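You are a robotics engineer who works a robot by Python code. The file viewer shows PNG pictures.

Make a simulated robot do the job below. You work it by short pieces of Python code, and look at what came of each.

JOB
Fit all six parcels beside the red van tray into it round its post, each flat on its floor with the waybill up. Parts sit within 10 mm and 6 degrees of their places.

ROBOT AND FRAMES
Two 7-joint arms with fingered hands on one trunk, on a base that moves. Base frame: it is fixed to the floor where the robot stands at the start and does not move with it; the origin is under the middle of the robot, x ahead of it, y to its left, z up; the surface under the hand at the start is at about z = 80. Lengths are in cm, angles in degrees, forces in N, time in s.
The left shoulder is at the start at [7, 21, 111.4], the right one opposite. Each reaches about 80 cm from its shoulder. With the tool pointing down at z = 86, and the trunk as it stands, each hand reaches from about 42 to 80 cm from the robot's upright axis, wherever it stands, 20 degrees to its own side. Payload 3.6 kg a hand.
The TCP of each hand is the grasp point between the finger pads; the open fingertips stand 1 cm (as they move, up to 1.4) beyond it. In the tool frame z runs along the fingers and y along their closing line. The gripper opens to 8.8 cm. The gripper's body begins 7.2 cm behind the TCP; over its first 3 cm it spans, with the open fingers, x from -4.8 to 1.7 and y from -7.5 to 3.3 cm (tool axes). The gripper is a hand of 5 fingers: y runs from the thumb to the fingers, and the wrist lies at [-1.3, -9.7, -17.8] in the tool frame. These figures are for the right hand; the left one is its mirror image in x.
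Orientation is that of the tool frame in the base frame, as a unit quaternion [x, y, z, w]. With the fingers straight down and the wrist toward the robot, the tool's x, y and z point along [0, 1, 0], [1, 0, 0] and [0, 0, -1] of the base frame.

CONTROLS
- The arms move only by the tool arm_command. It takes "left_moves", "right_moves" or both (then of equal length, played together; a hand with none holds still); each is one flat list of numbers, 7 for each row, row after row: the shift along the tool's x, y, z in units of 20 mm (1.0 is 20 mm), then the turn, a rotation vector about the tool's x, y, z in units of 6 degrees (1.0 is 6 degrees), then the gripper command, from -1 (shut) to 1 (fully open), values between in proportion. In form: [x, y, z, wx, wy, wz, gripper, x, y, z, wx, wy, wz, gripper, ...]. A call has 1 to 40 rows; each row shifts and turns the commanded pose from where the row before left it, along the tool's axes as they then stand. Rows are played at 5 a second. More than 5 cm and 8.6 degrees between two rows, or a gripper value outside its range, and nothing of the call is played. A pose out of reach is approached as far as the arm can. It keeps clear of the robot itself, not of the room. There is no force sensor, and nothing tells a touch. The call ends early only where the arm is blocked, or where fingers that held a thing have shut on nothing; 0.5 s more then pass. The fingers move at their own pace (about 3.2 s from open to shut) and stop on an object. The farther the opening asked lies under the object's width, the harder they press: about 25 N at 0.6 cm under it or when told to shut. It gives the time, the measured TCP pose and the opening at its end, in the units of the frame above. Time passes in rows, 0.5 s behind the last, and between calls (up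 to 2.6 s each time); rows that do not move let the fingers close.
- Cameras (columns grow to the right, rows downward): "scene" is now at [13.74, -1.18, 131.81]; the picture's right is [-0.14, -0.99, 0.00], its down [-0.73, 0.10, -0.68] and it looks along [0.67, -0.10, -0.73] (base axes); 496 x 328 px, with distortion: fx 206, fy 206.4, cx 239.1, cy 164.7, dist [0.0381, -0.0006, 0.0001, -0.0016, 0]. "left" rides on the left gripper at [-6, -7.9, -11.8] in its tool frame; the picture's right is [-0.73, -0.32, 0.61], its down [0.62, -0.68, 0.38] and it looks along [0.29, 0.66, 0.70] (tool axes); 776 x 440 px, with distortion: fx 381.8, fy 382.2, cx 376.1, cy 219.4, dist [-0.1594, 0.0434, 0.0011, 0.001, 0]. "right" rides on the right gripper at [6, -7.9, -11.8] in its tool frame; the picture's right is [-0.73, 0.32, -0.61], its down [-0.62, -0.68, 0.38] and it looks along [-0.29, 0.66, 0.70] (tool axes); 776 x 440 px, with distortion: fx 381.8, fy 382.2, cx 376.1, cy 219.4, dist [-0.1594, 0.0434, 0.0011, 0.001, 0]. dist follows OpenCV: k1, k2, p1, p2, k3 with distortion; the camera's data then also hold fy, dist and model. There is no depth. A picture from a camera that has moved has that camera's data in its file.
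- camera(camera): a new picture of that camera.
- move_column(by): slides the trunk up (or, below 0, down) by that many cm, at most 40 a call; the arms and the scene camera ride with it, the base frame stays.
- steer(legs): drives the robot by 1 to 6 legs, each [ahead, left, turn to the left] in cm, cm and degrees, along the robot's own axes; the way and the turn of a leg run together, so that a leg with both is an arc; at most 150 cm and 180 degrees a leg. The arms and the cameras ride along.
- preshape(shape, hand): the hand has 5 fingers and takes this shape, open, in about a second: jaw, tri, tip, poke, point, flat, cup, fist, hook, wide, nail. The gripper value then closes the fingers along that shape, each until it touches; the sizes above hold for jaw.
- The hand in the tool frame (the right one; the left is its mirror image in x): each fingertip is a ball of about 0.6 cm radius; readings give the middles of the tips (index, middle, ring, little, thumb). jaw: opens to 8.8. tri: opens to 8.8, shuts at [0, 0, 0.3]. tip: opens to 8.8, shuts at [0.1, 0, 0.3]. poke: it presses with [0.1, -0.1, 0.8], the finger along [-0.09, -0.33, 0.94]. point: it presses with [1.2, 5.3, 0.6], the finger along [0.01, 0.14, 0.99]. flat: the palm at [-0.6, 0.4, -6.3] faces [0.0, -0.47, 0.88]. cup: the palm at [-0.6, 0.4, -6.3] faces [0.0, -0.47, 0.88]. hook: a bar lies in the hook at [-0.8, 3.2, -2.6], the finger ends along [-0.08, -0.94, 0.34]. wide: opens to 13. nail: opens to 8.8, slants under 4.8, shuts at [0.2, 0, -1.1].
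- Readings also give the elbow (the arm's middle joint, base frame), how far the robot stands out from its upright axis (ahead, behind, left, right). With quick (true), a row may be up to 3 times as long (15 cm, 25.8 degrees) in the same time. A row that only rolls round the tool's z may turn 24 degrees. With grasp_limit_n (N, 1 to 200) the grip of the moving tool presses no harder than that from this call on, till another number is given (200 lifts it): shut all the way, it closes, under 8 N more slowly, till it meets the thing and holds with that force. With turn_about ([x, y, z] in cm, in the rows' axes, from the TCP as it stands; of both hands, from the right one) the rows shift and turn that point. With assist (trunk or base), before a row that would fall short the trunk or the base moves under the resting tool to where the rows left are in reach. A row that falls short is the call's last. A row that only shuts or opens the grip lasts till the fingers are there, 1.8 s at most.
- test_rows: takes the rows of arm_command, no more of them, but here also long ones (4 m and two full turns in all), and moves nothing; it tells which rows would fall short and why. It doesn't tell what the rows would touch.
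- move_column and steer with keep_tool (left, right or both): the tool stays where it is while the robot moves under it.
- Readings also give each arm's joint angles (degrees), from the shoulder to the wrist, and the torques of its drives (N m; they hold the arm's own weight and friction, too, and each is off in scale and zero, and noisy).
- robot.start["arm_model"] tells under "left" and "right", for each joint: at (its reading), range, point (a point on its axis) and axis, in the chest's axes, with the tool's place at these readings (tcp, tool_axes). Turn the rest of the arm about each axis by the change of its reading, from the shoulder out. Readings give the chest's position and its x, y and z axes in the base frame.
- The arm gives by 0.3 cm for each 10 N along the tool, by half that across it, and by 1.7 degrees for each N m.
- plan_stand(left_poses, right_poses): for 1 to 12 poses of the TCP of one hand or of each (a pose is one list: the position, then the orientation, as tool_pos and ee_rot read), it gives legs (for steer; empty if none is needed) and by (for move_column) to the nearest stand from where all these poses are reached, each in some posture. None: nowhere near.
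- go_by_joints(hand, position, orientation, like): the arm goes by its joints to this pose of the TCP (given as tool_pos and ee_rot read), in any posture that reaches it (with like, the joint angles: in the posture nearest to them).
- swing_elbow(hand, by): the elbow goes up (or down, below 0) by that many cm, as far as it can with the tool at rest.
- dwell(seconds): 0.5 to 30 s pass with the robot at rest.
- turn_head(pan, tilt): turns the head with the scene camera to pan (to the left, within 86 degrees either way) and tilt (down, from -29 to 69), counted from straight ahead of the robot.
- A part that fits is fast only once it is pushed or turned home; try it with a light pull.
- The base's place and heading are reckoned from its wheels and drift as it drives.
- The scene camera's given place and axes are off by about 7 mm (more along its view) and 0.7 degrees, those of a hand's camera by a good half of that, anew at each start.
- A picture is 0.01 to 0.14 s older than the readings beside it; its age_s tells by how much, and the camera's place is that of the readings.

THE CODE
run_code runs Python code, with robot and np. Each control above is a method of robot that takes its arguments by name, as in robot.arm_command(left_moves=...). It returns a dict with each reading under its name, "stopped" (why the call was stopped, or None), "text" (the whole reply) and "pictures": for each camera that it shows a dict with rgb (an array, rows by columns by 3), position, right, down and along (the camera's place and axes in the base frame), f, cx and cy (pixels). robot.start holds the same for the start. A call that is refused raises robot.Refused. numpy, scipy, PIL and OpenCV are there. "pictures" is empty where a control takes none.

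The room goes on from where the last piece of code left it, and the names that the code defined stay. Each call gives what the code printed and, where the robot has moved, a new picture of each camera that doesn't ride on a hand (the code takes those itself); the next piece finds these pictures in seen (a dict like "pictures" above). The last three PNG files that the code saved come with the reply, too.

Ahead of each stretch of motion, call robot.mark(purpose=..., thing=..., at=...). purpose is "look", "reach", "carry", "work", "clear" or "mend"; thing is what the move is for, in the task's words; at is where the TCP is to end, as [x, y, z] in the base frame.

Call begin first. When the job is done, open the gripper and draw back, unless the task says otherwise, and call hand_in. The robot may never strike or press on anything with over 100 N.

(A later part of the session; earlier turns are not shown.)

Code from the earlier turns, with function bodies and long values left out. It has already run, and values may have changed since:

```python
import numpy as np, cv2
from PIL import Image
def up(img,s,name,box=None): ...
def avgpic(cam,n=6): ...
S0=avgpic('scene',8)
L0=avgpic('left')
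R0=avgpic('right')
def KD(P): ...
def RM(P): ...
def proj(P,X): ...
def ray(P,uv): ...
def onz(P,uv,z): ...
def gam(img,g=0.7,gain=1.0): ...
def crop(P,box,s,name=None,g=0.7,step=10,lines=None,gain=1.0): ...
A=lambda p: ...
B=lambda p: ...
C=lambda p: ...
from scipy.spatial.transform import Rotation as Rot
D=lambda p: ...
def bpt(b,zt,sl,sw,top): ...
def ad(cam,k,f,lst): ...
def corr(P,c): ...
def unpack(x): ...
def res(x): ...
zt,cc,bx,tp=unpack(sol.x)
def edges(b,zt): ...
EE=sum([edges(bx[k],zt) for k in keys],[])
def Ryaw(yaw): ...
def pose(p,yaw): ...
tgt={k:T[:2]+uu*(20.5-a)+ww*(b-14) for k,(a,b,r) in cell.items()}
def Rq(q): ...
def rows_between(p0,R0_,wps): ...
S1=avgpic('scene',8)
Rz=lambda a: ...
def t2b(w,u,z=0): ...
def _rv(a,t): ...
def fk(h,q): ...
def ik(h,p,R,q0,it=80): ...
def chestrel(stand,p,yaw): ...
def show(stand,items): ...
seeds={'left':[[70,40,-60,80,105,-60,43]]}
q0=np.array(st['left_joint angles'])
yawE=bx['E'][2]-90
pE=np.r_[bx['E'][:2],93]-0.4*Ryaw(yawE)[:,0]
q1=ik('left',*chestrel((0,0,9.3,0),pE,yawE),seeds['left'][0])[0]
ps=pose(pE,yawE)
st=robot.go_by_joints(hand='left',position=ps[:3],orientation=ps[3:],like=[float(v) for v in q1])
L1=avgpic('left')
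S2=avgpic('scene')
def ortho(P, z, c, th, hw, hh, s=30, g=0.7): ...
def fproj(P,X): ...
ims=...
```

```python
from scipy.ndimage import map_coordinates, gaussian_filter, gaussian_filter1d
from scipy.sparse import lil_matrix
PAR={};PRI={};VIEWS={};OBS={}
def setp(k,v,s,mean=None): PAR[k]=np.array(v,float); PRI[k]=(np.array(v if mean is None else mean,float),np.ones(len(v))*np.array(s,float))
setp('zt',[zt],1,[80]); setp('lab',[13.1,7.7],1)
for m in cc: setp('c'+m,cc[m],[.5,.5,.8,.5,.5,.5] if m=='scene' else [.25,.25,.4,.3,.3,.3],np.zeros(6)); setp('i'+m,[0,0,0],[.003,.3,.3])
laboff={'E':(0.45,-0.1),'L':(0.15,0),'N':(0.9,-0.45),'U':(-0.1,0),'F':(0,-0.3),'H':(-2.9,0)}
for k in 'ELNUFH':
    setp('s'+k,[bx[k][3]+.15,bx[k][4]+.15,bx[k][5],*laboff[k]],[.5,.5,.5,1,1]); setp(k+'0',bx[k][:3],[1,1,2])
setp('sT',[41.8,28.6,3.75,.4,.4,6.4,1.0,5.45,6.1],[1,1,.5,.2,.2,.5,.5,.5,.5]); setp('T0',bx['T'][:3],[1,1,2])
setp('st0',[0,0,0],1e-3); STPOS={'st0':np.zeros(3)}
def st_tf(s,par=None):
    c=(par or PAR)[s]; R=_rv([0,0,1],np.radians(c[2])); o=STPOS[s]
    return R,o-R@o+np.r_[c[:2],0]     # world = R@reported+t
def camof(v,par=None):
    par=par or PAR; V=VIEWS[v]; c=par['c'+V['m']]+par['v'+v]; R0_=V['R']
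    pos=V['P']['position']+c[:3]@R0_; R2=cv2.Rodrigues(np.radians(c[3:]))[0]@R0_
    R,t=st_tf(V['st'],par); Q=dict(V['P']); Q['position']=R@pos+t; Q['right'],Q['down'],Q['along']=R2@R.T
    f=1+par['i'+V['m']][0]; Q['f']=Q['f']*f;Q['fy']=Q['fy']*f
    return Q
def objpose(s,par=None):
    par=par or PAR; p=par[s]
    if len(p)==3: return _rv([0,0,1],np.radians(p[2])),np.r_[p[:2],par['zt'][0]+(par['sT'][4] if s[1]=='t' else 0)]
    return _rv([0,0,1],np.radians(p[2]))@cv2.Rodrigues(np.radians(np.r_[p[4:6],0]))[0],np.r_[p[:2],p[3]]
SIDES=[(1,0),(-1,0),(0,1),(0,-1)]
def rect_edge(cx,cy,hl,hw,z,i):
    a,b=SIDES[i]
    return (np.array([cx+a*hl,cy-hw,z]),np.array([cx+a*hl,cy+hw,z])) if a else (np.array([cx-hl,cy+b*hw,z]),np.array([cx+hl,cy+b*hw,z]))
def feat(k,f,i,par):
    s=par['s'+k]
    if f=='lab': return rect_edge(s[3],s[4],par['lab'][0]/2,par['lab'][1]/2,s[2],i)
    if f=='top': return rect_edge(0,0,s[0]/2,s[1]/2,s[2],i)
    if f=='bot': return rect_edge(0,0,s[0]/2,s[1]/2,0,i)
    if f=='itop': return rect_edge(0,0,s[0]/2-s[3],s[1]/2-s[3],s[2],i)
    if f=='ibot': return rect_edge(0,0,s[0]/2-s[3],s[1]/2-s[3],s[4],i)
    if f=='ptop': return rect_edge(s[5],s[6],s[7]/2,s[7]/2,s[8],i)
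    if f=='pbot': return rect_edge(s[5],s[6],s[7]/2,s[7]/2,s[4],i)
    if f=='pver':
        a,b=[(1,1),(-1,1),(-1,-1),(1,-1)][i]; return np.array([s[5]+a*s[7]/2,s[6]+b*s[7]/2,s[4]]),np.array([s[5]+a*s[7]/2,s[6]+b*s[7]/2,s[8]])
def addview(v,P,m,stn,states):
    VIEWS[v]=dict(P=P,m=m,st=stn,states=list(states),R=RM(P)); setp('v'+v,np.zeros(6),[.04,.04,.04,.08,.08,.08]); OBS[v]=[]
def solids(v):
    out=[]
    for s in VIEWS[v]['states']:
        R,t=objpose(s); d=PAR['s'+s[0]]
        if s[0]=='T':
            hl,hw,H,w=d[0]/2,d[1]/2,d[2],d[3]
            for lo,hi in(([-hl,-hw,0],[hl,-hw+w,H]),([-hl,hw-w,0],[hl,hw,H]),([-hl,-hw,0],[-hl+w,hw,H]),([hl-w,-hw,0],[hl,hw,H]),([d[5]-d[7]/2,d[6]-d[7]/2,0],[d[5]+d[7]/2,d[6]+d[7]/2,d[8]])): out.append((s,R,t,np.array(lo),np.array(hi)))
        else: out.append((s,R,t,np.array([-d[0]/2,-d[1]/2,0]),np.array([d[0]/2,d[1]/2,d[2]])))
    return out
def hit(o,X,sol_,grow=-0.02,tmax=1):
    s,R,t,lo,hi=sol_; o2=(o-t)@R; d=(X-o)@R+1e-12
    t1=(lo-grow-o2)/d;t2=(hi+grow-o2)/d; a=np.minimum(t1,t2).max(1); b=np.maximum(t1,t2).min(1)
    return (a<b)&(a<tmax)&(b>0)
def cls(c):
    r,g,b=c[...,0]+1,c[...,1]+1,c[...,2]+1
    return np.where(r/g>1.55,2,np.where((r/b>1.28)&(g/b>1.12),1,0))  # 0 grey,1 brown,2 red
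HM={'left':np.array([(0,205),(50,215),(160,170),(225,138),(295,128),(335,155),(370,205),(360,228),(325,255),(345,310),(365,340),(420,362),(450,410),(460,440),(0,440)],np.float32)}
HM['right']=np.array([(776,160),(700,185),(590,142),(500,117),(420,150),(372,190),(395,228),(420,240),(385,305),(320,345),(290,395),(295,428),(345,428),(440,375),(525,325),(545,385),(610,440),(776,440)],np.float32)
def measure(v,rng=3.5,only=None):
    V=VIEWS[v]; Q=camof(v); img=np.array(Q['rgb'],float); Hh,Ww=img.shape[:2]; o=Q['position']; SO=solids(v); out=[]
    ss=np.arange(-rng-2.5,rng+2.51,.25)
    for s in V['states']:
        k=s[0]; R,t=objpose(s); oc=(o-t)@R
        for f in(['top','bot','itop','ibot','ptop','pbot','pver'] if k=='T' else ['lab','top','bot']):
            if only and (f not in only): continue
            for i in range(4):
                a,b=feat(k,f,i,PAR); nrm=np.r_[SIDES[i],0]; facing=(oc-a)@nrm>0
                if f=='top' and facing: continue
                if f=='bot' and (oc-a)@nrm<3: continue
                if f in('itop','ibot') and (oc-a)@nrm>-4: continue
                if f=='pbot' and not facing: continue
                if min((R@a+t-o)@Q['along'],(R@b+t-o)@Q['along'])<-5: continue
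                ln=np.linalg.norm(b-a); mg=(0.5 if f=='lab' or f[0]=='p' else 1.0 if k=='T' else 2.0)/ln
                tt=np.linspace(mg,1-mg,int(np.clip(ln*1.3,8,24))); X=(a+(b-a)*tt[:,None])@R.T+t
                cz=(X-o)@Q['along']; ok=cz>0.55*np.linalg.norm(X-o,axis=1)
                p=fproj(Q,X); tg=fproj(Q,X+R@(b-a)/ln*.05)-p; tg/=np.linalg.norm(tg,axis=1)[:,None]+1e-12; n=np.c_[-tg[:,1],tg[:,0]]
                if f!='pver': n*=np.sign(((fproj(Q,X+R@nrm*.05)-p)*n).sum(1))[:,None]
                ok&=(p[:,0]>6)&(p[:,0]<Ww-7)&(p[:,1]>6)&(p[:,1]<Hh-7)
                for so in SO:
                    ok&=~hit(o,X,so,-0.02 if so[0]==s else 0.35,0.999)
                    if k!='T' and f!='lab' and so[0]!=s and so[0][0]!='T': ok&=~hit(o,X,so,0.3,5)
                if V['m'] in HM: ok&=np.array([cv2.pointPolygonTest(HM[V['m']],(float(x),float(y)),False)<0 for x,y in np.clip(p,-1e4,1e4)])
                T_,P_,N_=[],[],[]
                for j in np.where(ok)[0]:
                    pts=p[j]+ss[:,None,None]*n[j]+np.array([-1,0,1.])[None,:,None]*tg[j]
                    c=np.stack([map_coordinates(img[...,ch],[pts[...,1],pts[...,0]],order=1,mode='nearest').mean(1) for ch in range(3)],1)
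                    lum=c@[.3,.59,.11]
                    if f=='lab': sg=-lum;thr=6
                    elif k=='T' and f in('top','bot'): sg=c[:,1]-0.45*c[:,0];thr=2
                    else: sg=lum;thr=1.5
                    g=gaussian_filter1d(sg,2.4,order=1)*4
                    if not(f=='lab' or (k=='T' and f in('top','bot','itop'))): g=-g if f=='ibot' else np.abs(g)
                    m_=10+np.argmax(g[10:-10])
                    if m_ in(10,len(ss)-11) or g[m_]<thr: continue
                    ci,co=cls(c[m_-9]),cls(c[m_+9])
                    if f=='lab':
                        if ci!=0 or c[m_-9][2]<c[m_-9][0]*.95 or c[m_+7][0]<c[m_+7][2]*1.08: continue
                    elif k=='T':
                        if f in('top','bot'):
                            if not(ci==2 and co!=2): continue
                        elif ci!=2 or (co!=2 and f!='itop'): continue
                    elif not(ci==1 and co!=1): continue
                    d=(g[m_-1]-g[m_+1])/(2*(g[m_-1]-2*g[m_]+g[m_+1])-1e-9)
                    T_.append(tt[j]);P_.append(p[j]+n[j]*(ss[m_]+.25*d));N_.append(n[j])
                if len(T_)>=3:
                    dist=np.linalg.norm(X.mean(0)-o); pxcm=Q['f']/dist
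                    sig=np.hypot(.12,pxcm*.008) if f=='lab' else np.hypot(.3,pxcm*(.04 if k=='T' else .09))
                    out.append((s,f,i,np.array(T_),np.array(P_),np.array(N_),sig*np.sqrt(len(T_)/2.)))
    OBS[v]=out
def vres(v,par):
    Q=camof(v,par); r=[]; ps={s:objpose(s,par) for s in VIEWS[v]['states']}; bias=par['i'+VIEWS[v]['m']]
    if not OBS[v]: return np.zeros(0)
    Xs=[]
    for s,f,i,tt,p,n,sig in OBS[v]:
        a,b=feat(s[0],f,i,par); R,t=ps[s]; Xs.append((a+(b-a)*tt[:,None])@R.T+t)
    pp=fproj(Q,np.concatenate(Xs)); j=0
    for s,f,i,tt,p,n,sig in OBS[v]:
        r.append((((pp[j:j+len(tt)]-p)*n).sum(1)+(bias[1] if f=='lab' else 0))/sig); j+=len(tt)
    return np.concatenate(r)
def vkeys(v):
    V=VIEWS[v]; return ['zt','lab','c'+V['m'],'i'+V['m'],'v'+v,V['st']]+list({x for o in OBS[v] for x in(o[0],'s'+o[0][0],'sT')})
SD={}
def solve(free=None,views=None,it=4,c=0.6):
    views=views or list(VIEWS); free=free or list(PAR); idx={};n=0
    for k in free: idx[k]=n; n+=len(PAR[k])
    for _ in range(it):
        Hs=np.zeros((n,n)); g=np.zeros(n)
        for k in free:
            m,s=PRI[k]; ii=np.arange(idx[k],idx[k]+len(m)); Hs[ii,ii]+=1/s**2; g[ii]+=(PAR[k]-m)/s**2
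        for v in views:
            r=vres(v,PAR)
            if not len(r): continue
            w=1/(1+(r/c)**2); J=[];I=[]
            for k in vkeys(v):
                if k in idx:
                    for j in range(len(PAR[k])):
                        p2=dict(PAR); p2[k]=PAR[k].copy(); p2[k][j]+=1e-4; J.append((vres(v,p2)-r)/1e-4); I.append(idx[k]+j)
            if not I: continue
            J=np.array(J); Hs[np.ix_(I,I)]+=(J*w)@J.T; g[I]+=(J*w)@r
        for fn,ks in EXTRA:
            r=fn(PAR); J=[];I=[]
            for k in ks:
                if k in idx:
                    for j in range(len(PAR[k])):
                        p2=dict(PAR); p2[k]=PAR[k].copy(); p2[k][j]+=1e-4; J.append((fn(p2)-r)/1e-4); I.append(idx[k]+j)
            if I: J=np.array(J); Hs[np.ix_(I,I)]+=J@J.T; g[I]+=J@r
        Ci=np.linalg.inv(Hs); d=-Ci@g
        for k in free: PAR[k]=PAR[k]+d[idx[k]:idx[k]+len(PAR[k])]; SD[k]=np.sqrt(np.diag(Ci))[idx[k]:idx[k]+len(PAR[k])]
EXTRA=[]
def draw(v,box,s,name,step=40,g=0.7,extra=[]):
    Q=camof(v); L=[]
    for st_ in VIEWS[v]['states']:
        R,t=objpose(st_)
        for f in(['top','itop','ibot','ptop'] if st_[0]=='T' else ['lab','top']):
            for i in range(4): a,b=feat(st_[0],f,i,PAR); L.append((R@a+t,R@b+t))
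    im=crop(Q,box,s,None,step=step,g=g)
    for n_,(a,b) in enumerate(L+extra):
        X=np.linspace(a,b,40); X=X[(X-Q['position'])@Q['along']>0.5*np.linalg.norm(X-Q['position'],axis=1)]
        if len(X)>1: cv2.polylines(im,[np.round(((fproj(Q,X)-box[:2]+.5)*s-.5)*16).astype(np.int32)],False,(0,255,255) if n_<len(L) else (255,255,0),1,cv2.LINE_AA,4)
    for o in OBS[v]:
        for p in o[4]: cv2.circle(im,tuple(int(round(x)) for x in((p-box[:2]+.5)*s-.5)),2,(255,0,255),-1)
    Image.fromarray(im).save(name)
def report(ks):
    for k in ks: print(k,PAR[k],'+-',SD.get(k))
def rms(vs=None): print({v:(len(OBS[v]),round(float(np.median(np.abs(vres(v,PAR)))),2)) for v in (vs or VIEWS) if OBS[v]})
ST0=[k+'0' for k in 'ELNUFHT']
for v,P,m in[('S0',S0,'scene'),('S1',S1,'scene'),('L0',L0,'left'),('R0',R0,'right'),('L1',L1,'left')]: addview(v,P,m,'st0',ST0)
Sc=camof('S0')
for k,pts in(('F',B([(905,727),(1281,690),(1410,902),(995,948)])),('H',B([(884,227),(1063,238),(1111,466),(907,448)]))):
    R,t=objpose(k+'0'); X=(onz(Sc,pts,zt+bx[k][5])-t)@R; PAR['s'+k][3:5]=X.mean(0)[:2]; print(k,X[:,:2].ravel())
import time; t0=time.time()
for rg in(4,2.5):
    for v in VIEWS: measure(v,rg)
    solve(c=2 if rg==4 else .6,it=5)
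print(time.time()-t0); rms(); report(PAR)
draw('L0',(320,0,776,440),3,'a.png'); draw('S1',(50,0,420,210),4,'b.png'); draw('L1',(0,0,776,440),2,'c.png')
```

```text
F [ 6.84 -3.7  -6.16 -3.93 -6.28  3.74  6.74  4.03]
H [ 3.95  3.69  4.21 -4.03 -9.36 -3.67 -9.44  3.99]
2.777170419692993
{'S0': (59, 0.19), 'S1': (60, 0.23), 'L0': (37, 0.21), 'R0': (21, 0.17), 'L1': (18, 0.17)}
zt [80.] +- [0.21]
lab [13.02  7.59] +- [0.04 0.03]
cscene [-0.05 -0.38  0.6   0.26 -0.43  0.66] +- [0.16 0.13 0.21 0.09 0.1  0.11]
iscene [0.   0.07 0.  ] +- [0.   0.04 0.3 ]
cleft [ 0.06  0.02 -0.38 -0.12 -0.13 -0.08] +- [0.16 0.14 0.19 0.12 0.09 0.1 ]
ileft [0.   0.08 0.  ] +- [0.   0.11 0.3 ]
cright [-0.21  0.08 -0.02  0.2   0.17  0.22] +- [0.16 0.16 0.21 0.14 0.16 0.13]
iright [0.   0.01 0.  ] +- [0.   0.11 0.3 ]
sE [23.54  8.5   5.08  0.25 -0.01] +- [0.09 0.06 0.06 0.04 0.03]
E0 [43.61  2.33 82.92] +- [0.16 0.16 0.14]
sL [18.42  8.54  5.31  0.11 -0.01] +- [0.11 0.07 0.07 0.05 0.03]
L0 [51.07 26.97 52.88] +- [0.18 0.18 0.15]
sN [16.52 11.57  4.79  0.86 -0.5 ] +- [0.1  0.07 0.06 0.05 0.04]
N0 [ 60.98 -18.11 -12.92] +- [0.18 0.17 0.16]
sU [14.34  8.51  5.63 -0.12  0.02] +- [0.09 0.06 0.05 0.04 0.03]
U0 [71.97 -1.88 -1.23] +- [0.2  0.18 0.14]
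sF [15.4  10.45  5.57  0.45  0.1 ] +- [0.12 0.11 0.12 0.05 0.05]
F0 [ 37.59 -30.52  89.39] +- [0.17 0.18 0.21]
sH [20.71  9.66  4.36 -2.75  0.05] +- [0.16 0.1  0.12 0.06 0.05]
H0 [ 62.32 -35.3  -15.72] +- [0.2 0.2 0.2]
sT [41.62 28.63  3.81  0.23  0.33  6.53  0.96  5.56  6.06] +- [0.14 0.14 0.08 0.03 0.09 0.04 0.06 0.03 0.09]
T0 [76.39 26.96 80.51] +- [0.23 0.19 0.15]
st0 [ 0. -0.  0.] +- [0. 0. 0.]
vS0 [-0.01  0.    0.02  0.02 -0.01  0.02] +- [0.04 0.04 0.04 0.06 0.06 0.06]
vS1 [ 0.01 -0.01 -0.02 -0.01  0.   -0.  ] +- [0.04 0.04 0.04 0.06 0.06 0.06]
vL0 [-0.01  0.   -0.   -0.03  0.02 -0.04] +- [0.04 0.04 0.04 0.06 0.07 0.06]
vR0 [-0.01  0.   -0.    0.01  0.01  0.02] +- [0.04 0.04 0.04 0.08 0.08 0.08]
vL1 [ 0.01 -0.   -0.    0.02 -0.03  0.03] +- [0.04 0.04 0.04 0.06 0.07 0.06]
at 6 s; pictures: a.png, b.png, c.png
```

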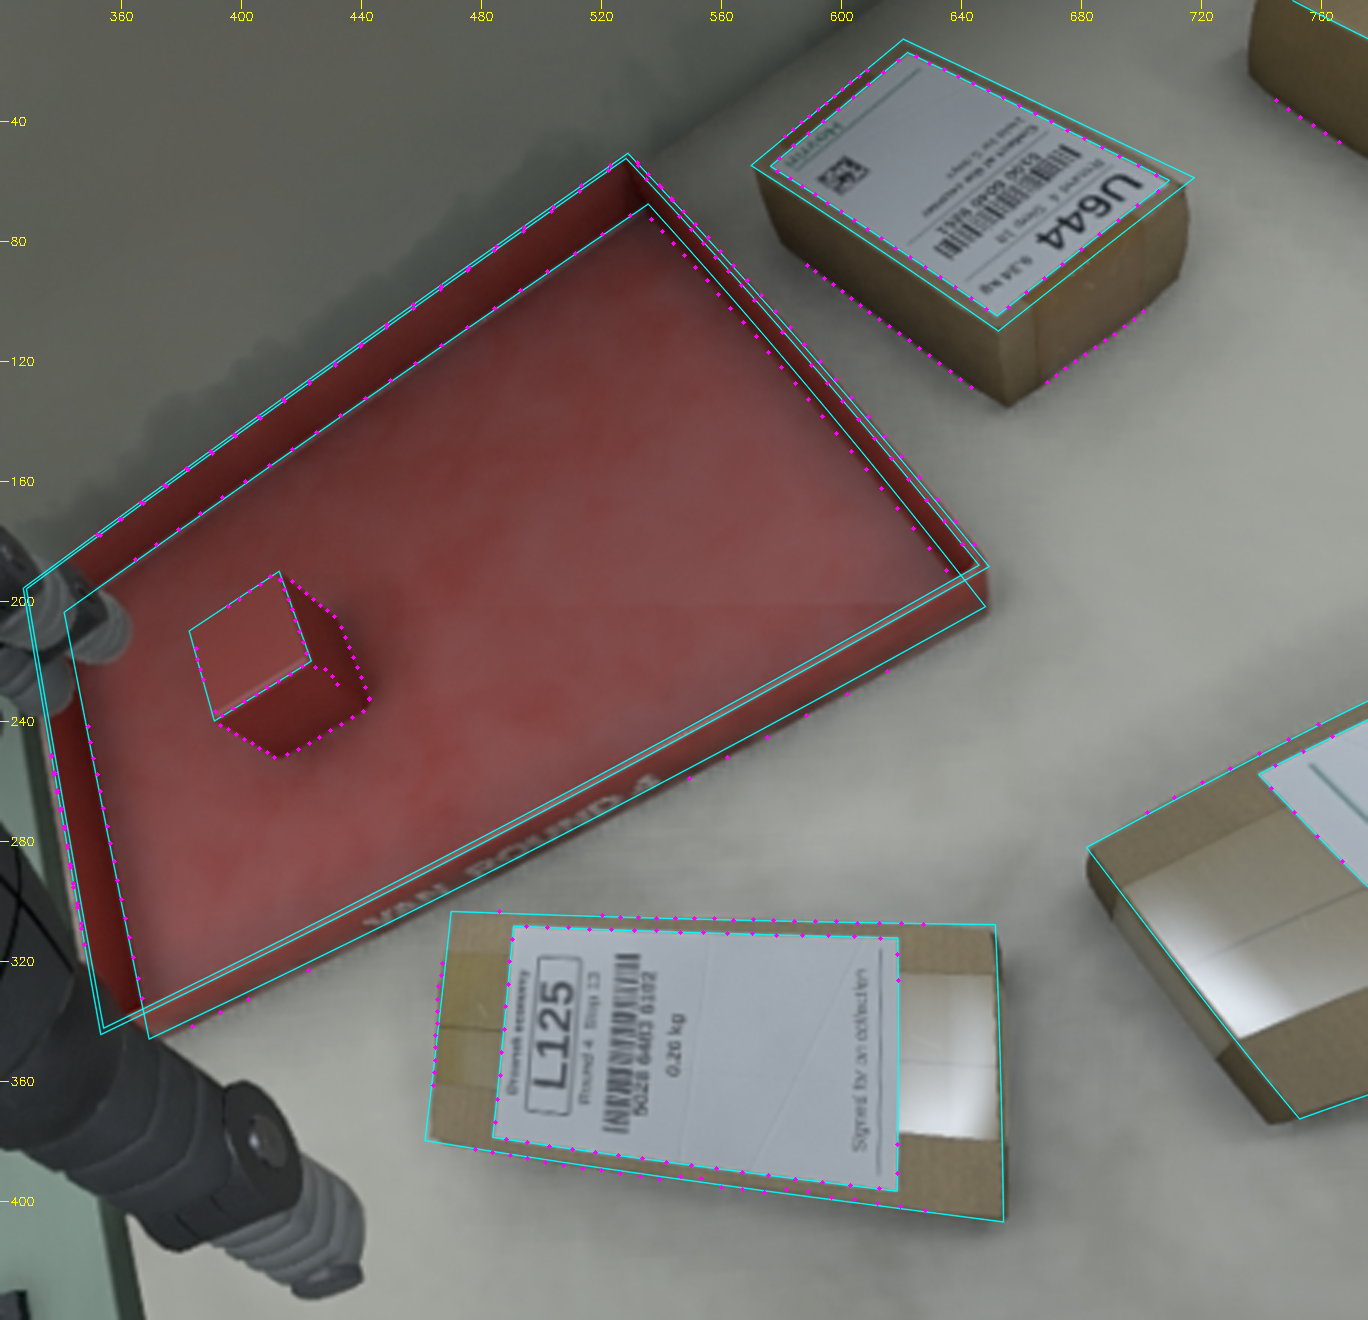

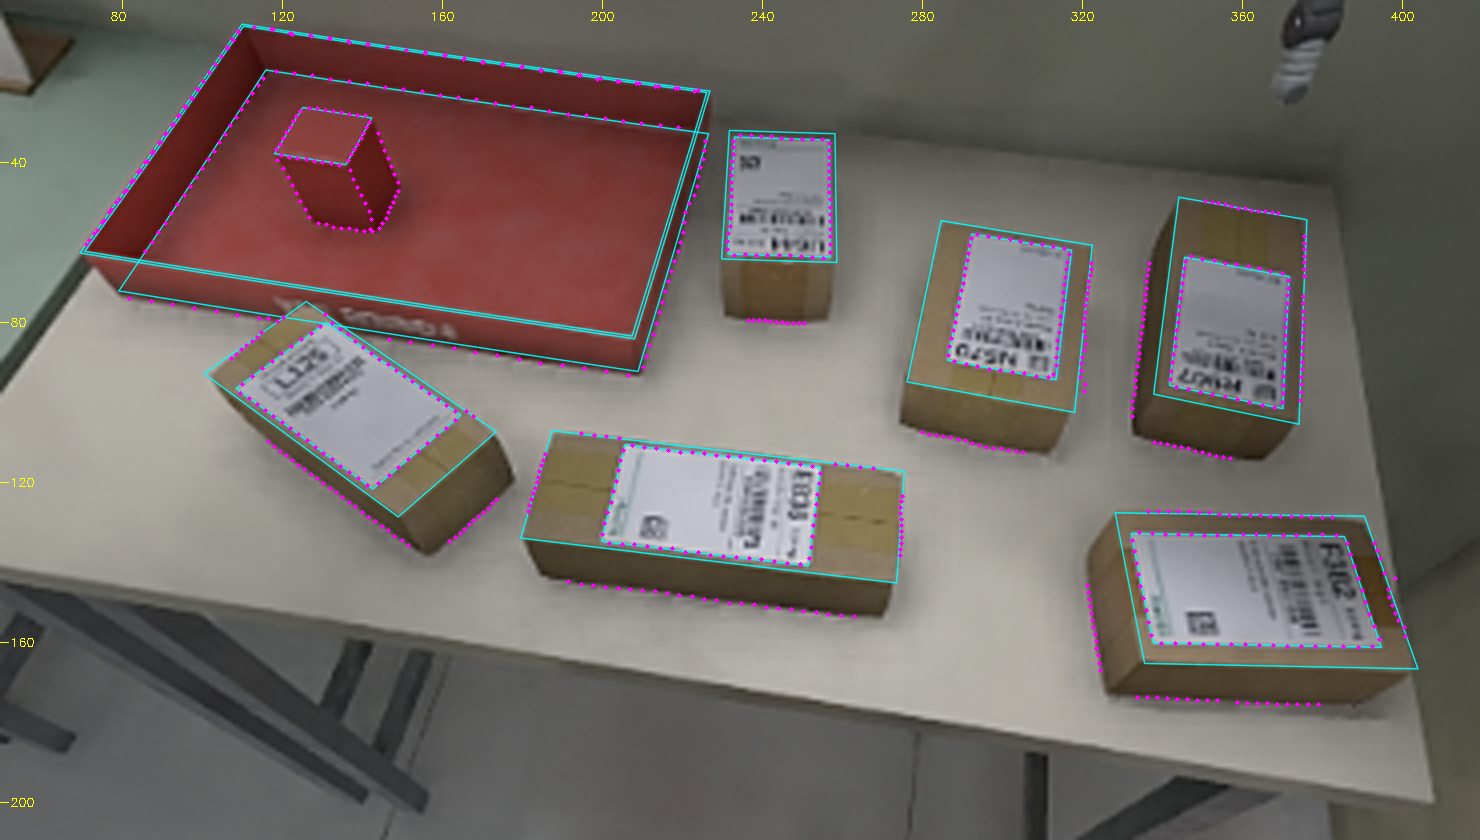

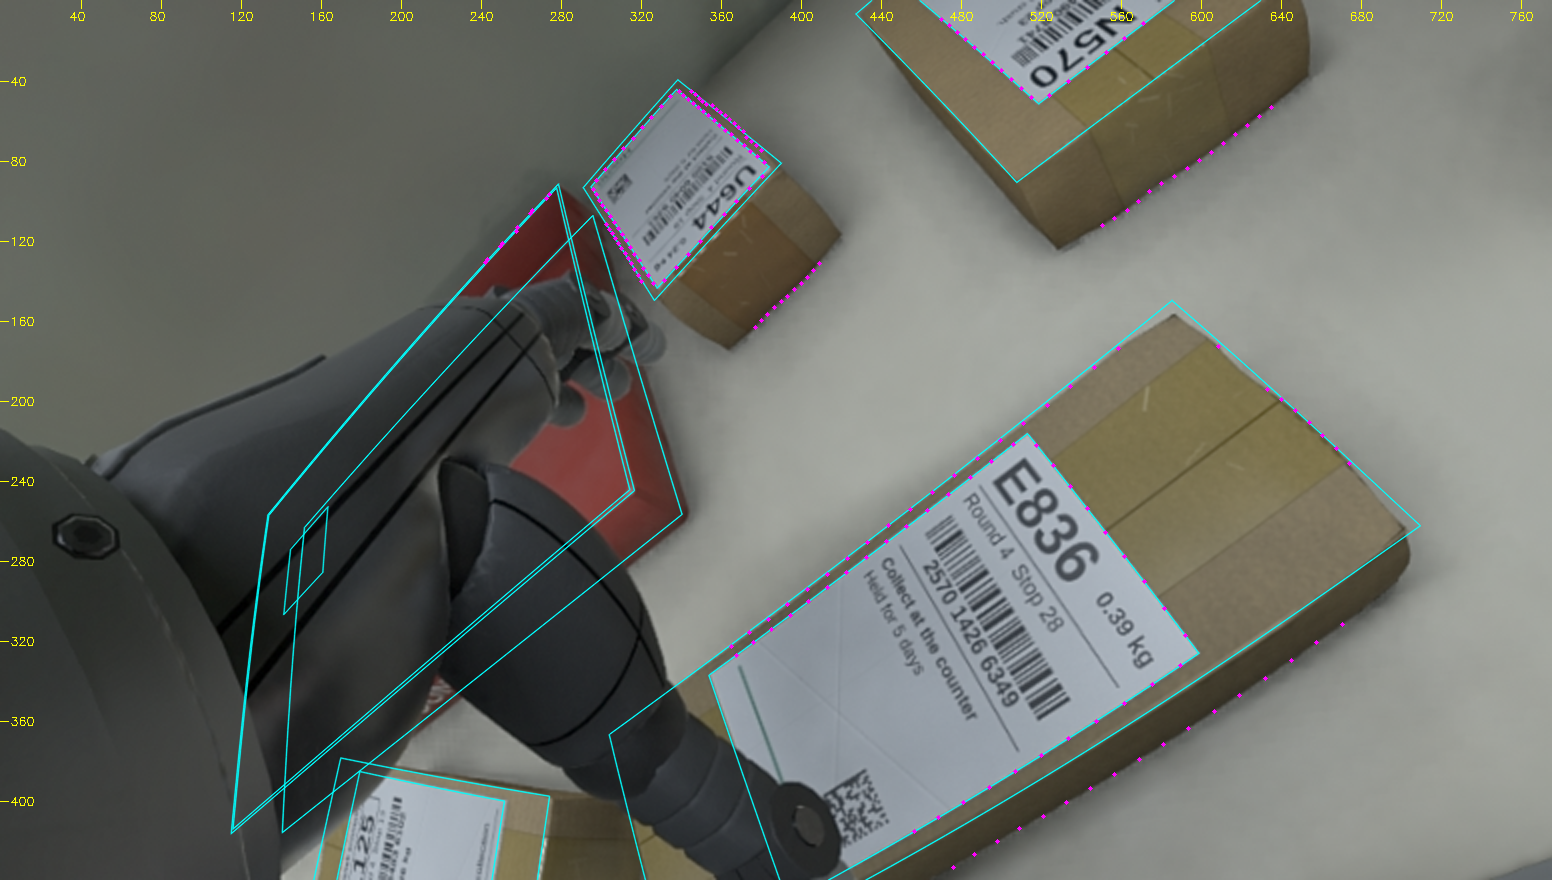

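```python
from scipy.interpolate import PchipInterpolator
def cur(): return np.array(st['left_tool_pos'],float),Rq(st['left_ee_rot'])
def yawof(R): return np.degrees(np.arctan2(R[1,1],R[0,1]))
def gv(w): return float(np.clip(2*w/13-1,-1,1))
G=[1.0]
def path(wps,v=3.5,w=7.5,blend=4.0,acc=0.3,vend=0.0):
    # wps: (pos, R or yaw, grip); rounded corners, eased start and end
    p0,R0_=cur(); K=[np.r_[p0,0,0,0,G[0]]]
    for p,R,g in wps:
        R=Ryaw(R) if np.isscalar(R) else R
        K.append(np.r_[p,Rot.from_matrix(R@R0_.T).as_rotvec(degrees=True),g])
    K=np.array(K); met=lambda d:np.maximum(np.linalg.norm(d[...,:3],axis=-1)/v,np.linalg.norm(d[...,3:6],axis=-1)/w)
    pts=[K[0]]
    for i in range(1,len(K)-1):
        la,lb=np.linalg.norm((K[i]-K[i-1])[:3]),np.linalg.norm((K[i+1]-K[i])[:3])
        a=K[i]+(K[i-1]-K[i])*min(.45,blend/max(la,1e-6)); b=K[i]+(K[i+1]-K[i])*min(.45,blend/max(lb,1e-6))
        pts+=[(1-t)**2*a+2*t*(1-t)*K[i]+t*t*b for t in np.linspace(0,1,12)]
    pts=np.array(pts+[K[-1]]); s=np.r_[0,np.cumsum(met(np.diff(pts,axis=0))+1e-9)]
    for n in range(1,200):
        i=np.arange(n); sp=np.minimum(1,np.minimum((i+1)*acc,(n-i)*acc*.8))
        if sp.sum()>=s[-1]: break
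    si=np.cumsum(sp)/sp.sum()*s[-1]; Qs=np.stack([np.interp(si,s,pts[:,j]) for j in range(7)],1)
    return [(q[:3],Rot.from_rotvec(q[3:6],degrees=True).as_matrix()@R0_,float(np.clip(q[6],-1,1))) for q in Qs]
def test(W):
    r=robot.test_rows(left_moves=rows_between(*cur(),W)); t=r['text'].split('\n')[0]; print(len(W),'rows:',t); return 'would fall short: row' not in r['text']
def brief():
    p,R=cur(); print('t',st['t'],'stop',st['stopped'],'pos',p,'yaw %.2f'%yawof(R),'tilt',np.degrees(R[:2,2]),'w',st['left_width'],'q',st['left_joint angles'],'chest',st['chest position'])
def run(W,**kw):
    global st
    st=robot.arm_command(left_moves=rows_between(*cur(),W),**kw); G[0]=W[-1][2]; brief()
    if st['stopped']: print(st['text'])
    return not st['stopped']
yawE=PAR['E0'][2]-90
gE=np.r_[PAR['E0'][:2],84.0]-0.4*Ryaw(yawE)[:,0]
W=path([(gE,yawE,gv(10.8))],v=2.2); W+=[(gE,Ryaw(yawE),-1.0)]
robot.mark(purpose='reach',thing='parcel E836',at=[float(x) for x in gE])
if test(W):
    run(W); print(st['text'])
    L2=avgpic('left',3); addview('L2',L2,'left','st0',ST0); draw('L2',(0,0,776,440),2,'a.png')
```

```text
8 rows: every row is in reach
t 11.4 stop stopped in row 8 (left hand): the arm was blocked; the commanded pose is now the measured one pos [43.6   1.76 85.28] yaw -7.32 tilt [-3.81  0.16] w 1.32 q [110.2, 18.9, -125.2, 124.1, 52.9, -63.0, 111.7] chest [0.68, -0.19, 111.39]
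t: 11.4
left_tool_pos: [43.6, 1.76, 85.28]
left_ee_rot: [0.75, 0.66, -0.024, -0.023]
left_width: 1.32
left_shape: wide
left_fingertips: [[-0.51, 0.71, 0.09], [0.92, 0.99, 0.15], [2.25, 1.16, -0.09], [3.57, 1.43, -0.94], [0.13, 0.01, -0.33]]
left_joint angles: [110.2, 18.9, -125.2, 124.1, 52.9, -63.0, 111.7]
left_joint torques: [11.34, 0.4, 4.35, -0.7, -0.34, -0.02, 0.05]
left_elbow: [35.84, 28.44, 119.89]
right_tool_pos: [53.02, -21.89, 107.89]
right_ee_rot: [0.707, 0.708, -0.002, -0.002]
right_width: 8.74
right_shape: jaw
right_fingertips: [[0.48, 4.86, 0.23], [-0.91, 5.08, 0.27], [-2.27, 4.99, 0.04], [-3.58, 4.74, -1.56], [0.02, -5.06, 0.02]]
right_joint angles: [113.9, 56.7, -91.8, 111.2, -101.4, 80.8, -124.5]
right_joint torques: [11.39, -1.99, 6.26, -1.84, -0.26, -0.31, -0.02]
right_elbow: [24.93, -45.06, 119.01]
left joints allow a turn about the tool's z of: [50.0, -120.0]
trunk travel left (down, up): [-65.0, 29.0]
robot x, y, heading: [0.02, -0.17, 0.0]
stands out: [59.3, 26.7, 35.6, 51.7]
chest position: [0.68, -0.19, 111.39]
chest axes: [[1.0, -0.0001, -0.0061], [0.0001, 1.0, 0.0009], [0.0061, -0.0009, 1.0]]
head pan, tilt: [-0.1, 64.9]
stopped in row 8 (left hand): the arm was blocked; the commanded pose is now the measured one
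t: 11.4
left_tool_pos: [43.6, 1.76, 85.28]
left_ee_rot: [0.75, 0.66, -0.024, -0.023]
left_width: 1.32
left_shape: wide
left_fingertips: [[-0.51, 0.71, 0.09], [0.92, 0.99, 0.15], [2.25, 1.16, -0.09], [3.57, 1.43, -0.94], [0.13, 0.01, -0.33]]
left_joint angles: [110.2, 18.9, -125.2, 124.1, 52.9, -63.0, 111.7]
left_joint torques: [11.34, 0.4, 4.35, -0.7, -0.34, -0.02, 0.05]
left_elbow: [35.84, 28.44, 119.89]
right_tool_pos: [53.02, -21.89, 107.89]
right_ee_rot: [0.707, 0.708, -0.002, -0.002]
right_width: 8.74
right_shape: jaw
right_fingertips: [[0.48, 4.86, 0.23], [-0.91, 5.08, 0.27], [-2.27, 4.99, 0.04], [-3.58, 4.74, -1.56], [0.02, -5.06, 0.02]]
right_joint angles: [113.9, 56.7, -91.8, 111.2, -101.4, 80.8, -124.5]
right_joint torques: [11.39, -1.99, 6.26, -1.84, -0.26, -0.31, -0.02]
right_elbow: [24.93, -45.06, 119.01]
left joints allow a turn about the tool's z of: [50.0, -120.0]
trunk travel left (down, up): [-65.0, 29.0]
robot x, y, heading: [0.02, -0.17, 0.0]
stands out: [59.3, 26.7, 35.6, 51.7]
chest position: [0.68, -0.19, 111.39]
chest axes: [[1.0, -0.0001, -0.0061], [0.0001, 1.0, 0.0009], [0.0061, -0.0009, 1.0]]
head pan, tilt: [-0.1, 64.9]
stopped in row 8 (left hand): the arm was blocked; the commanded pose is now the measured one
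at 12 s; pictures: scene, a.png
```

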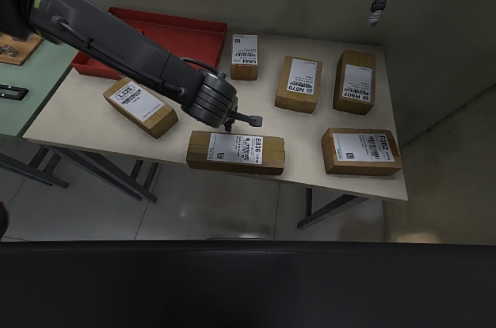

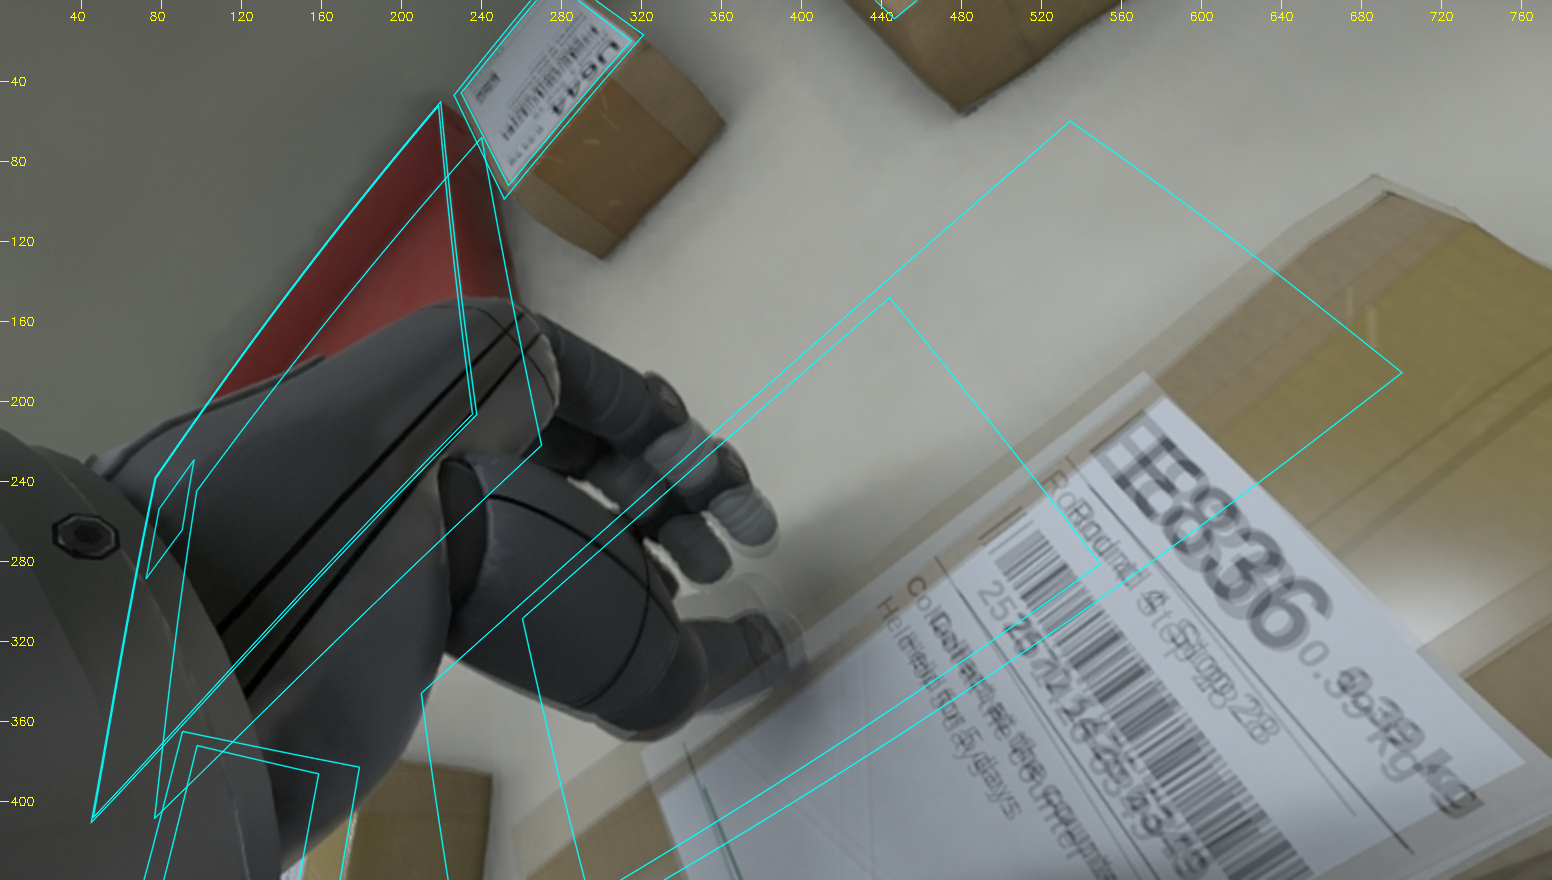

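```python
del VIEWS['L2'],OBS['L2'],PAR['vL2']
L2=avgpic('left',4); S3=avgpic('scene',6)
def toolcam(P,side=-1):
    Q=dict(P); Q['position']=np.array([6*side,-7.9,-11.8])
    if side<0: Q['right'],Q['down'],Q['along']=np.array([[-0.7266,-0.3234,0.6061],[0.6232,-0.6816,0.3835],[0.289,0.6563,0.6968]])
    else: Q['right'],Q['down'],Q['along']=np.array([[-0.7266,0.3234,-0.6061],[-0.6232,-0.6816,0.3835],[-0.289,0.6563,0.6968]])
    return corr(Q,PAR['cleft' if side<0 else 'cright'])
def profile(P,side=-1,x=0,s=40,tips=None):
    Q=toolcam(P,side); yy=(np.arange(20*s)+.5)/s-10; zz=(np.arange(13*s)+.5)/s-10
    Y,Z=np.meshgrid(yy,zz); p=fproj(Q,np.c_[np.full(Y.size,x),Y.ravel(),Z.ravel()]).reshape(Y.shape+(2,)).astype(np.float32)
    im=cv2.remap(gam(P['rgb'],.55),p[...,0],p[...,1],cv2.INTER_CUBIC)
    for y in range(-9,10): cv2.line(im,((y+10)*s,0),((y+10)*s,13*s),(90,90,0),1); cv2.putText(im,str(y),((y+10)*s-8,12),0,.4,(255,255,0),1)
    for z in range(-9,3): cv2.line(im,(0,(z+10)*s),(20*s,(z+10)*s),(90,90,0),1); cv2.putText(im,str(z),(2,(z+10)*s),0,.4,(255,255,0),1)
    for t in(tips or []): cv2.circle(im,(int((t[1]+10)*s),int((t[2]+10)*s)),int(.6*s),(0,255,255),1)
    return im
Image.fromarray(np.vstack([np.hstack([profile(L0,tips=[[0,-5.02,.08],[0,4.9,.24]]),profile(L1,tips=[[0,-7.14,-1.31],[0,7.03,-1.12]])]),np.hstack([profile(R0,1,tips=[[0,-5.06,.02]]),profile(L1,x=-.5,tips=[[0,7.03,-1.12]])])])).save('a.png')
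crop(S3,(120,60,360,210),6,'b.png',step=20); crop(L2,(0,0,776,440),2,'c.png',step=40)
```

```text
at 12 s; pictures: a.png, b.png, c.png
```

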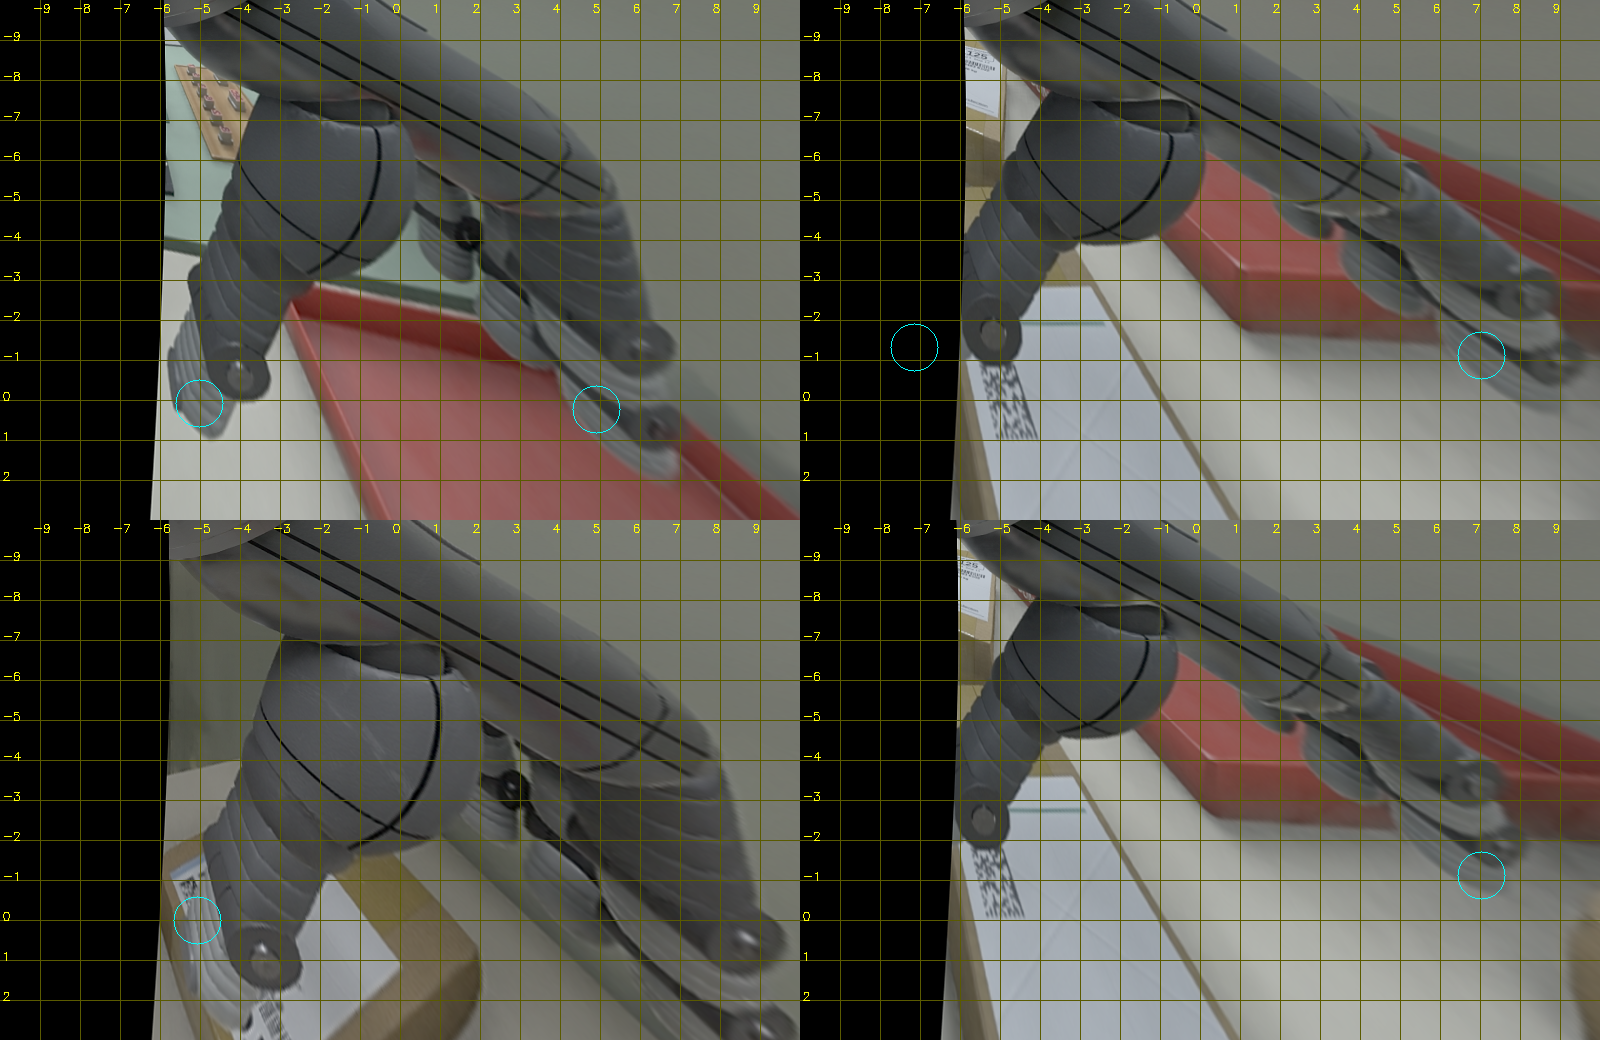

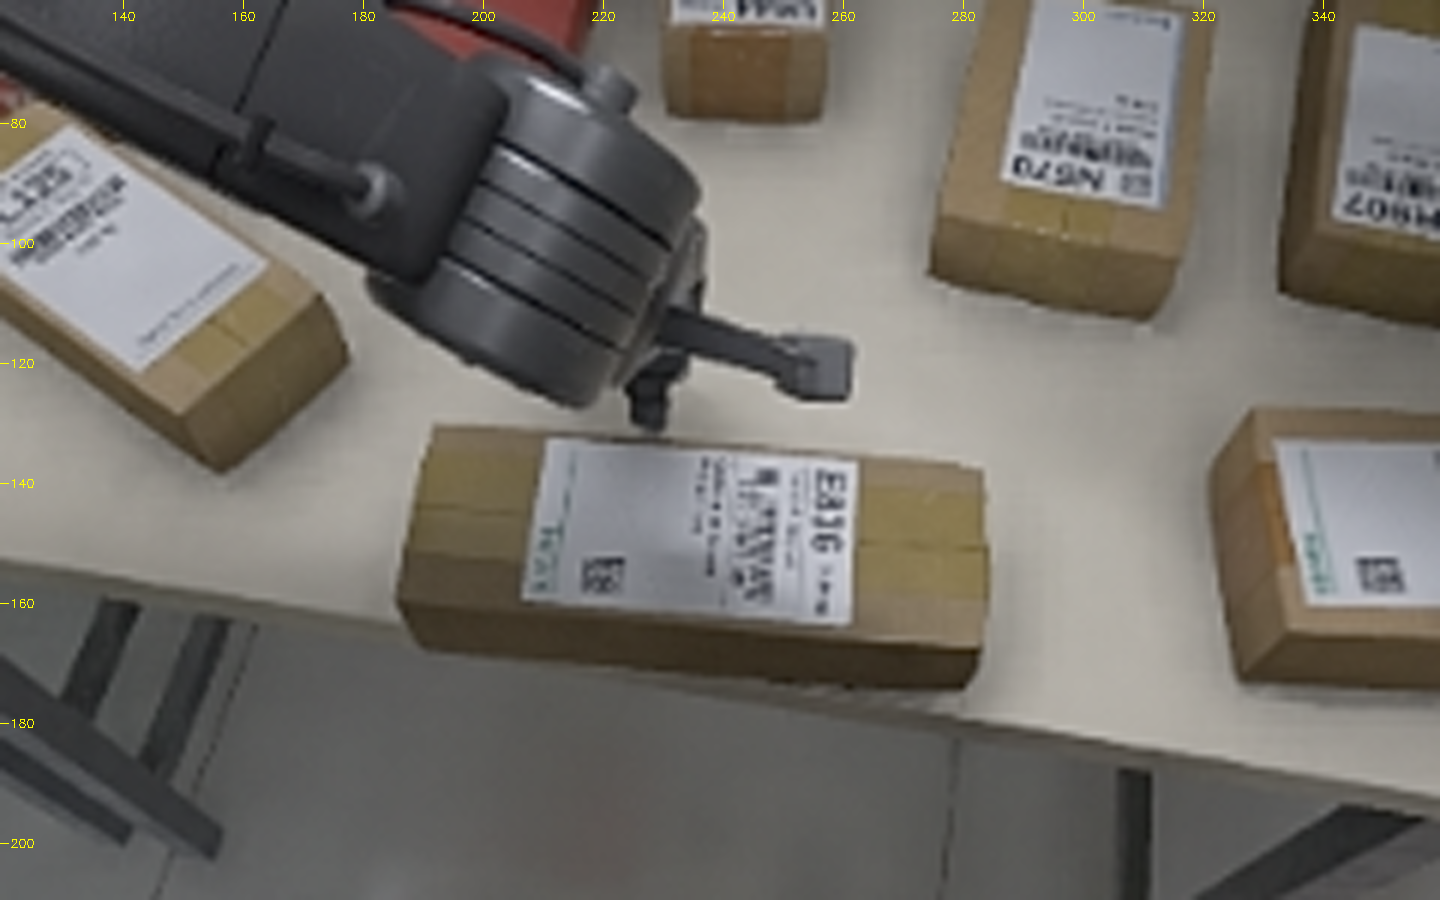

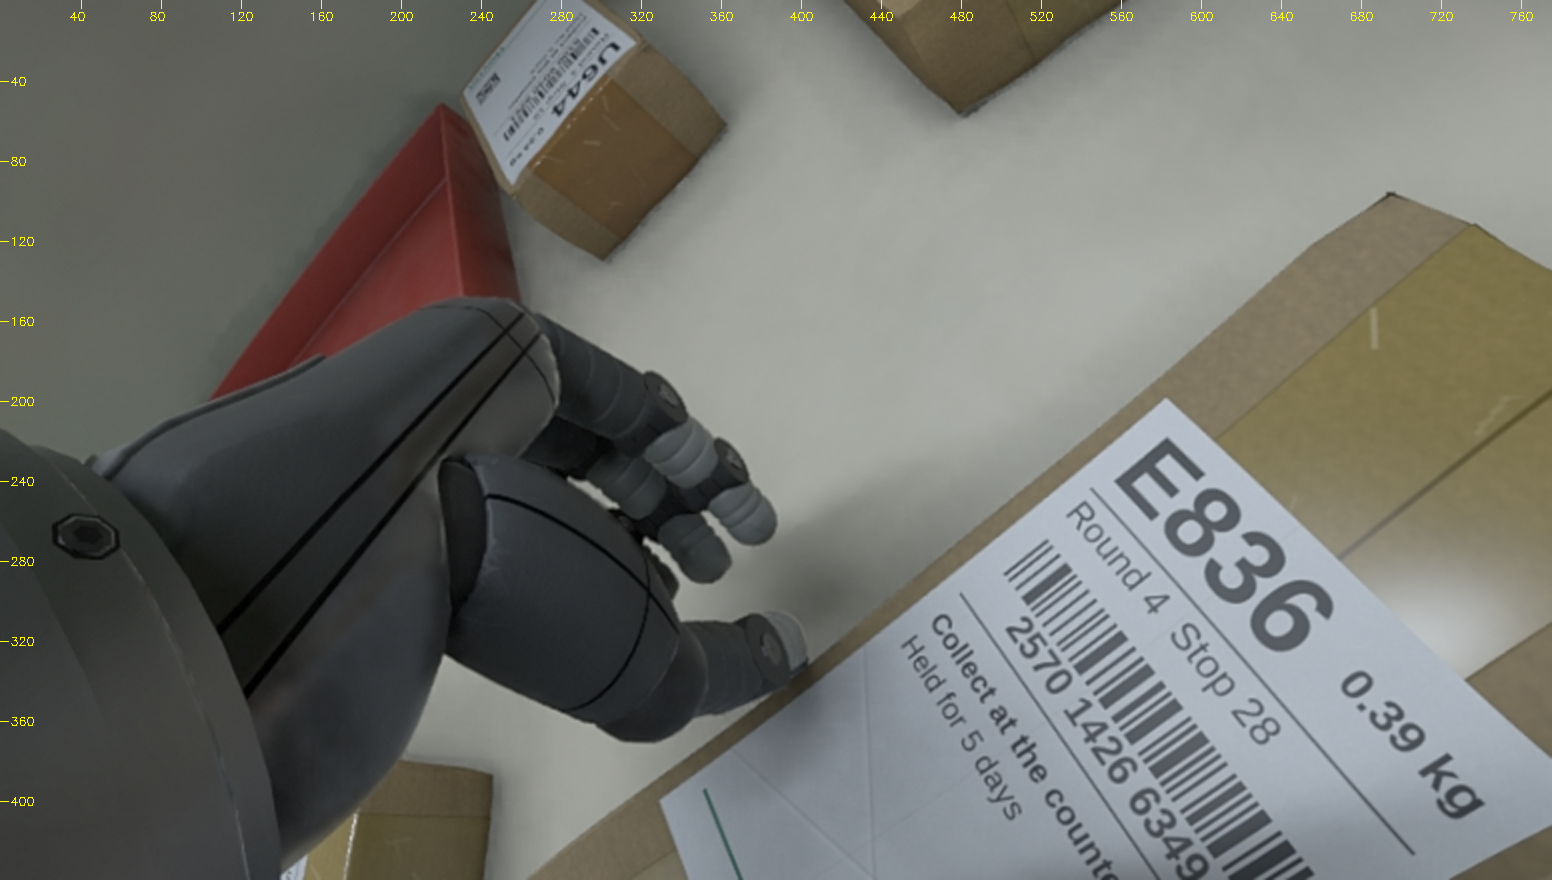

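```python
print(robot.test_rows(left_moves=[0,0,0,0,0,0,0])['text'])
def toolfromcam(P):
    Rc=np.array([[-0.7266,-0.3234,0.6061],[0.6232,-0.6816,0.3835],[0.289,0.6563,0.6968]]); u,s,vt=np.linalg.svd(Rc); Rc=u@vt
    R=RM(P).T@Rc; return P['position']-R@np.array([-6,-7.9,-11.8]),R
for P in(L0,L1,L2):
    p,R=toolfromcam(P); print(p,yawof(R),np.degrees(R[:2,2]))
setp('E1',[38,0.5,84],[2,2,4])
STS=['E1']+ST0[1:]
addview('L2',L2,'left','st0',STS); addview('S3',S3,'scene','st0',STS)
X=onz(camof('L2'),[(582.5,198.5),(329,400)],85.08); d=X[1]-X[0]; a=np.arctan2(d[1],d[0]); u=np.array([np.cos(a),np.sin(a)]); print(np.linalg.norm(d))
PAR['E1']=np.r_[X.mean(0)[:2]+3.8*np.array([-u[1],u[0]])-.25*u,np.degrees(a)]
for rg in(5,2.5):
    for v in('L2','S3'): measure(v,rg)
    solve(c=2 if rg>3 else .6)
rms(); report(['E1','sE','zt','lab','cleft','vL2','vS3'])
draw('L2',(0,0,776,440),2,'a.png')
```

```text
every row is in reach
left fingertips at the last pose, as now bent (base frame): [[44.7, 0.9, 85.2], [44.8, 2.4, 85.2], [45.1, 3.8, 85.5], [45.5, 5.1, 86.5], [41.8, 1.9, 85.5]]
[ 49.79  27.27 113.78] 1.443199075941504e-14 [-0. -0.]
[43.76  1.86 92.97] -7.0500945586794295 [0.02 0.15]
[43.21  1.64 85.78] -7.377429210450518 [-3.04  0.1 ]
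12.929704948385687
{'S0': (59, 0.19), 'S1': (60, 0.21), 'L0': (37, 0.21), 'R0': (21, 0.18), 'L1': (18, 0.16), 'L2': (15, 0.18), 'S3': (51, 0.22)}
E1 [37.07  0.32 85.65] +- [0.15 0.15 0.16]
sE [23.55  8.47  5.12  0.25 -0.02] +- [0.08 0.06 0.05 0.03 0.03]
zt [79.95] +- [0.19]
lab [13.02  7.58] +- [0.03 0.03]
cleft [ 0.04  0.07 -0.4  -0.14 -0.19 -0.02] +- [0.15 0.13 0.18 0.11 0.07 0.09]
vL2 [-0.02  0.01  0.    0.03 -0.01  0.05] +- [0.03 0.03 0.03 0.06 0.06 0.06]
vS3 [ 0.   -0.01 -0.01  0.   -0.   -0.01] +- [0.03 0.03 0.03 0.05 0.05 0.05]
at 12 s; pictures: scene, a.png
```

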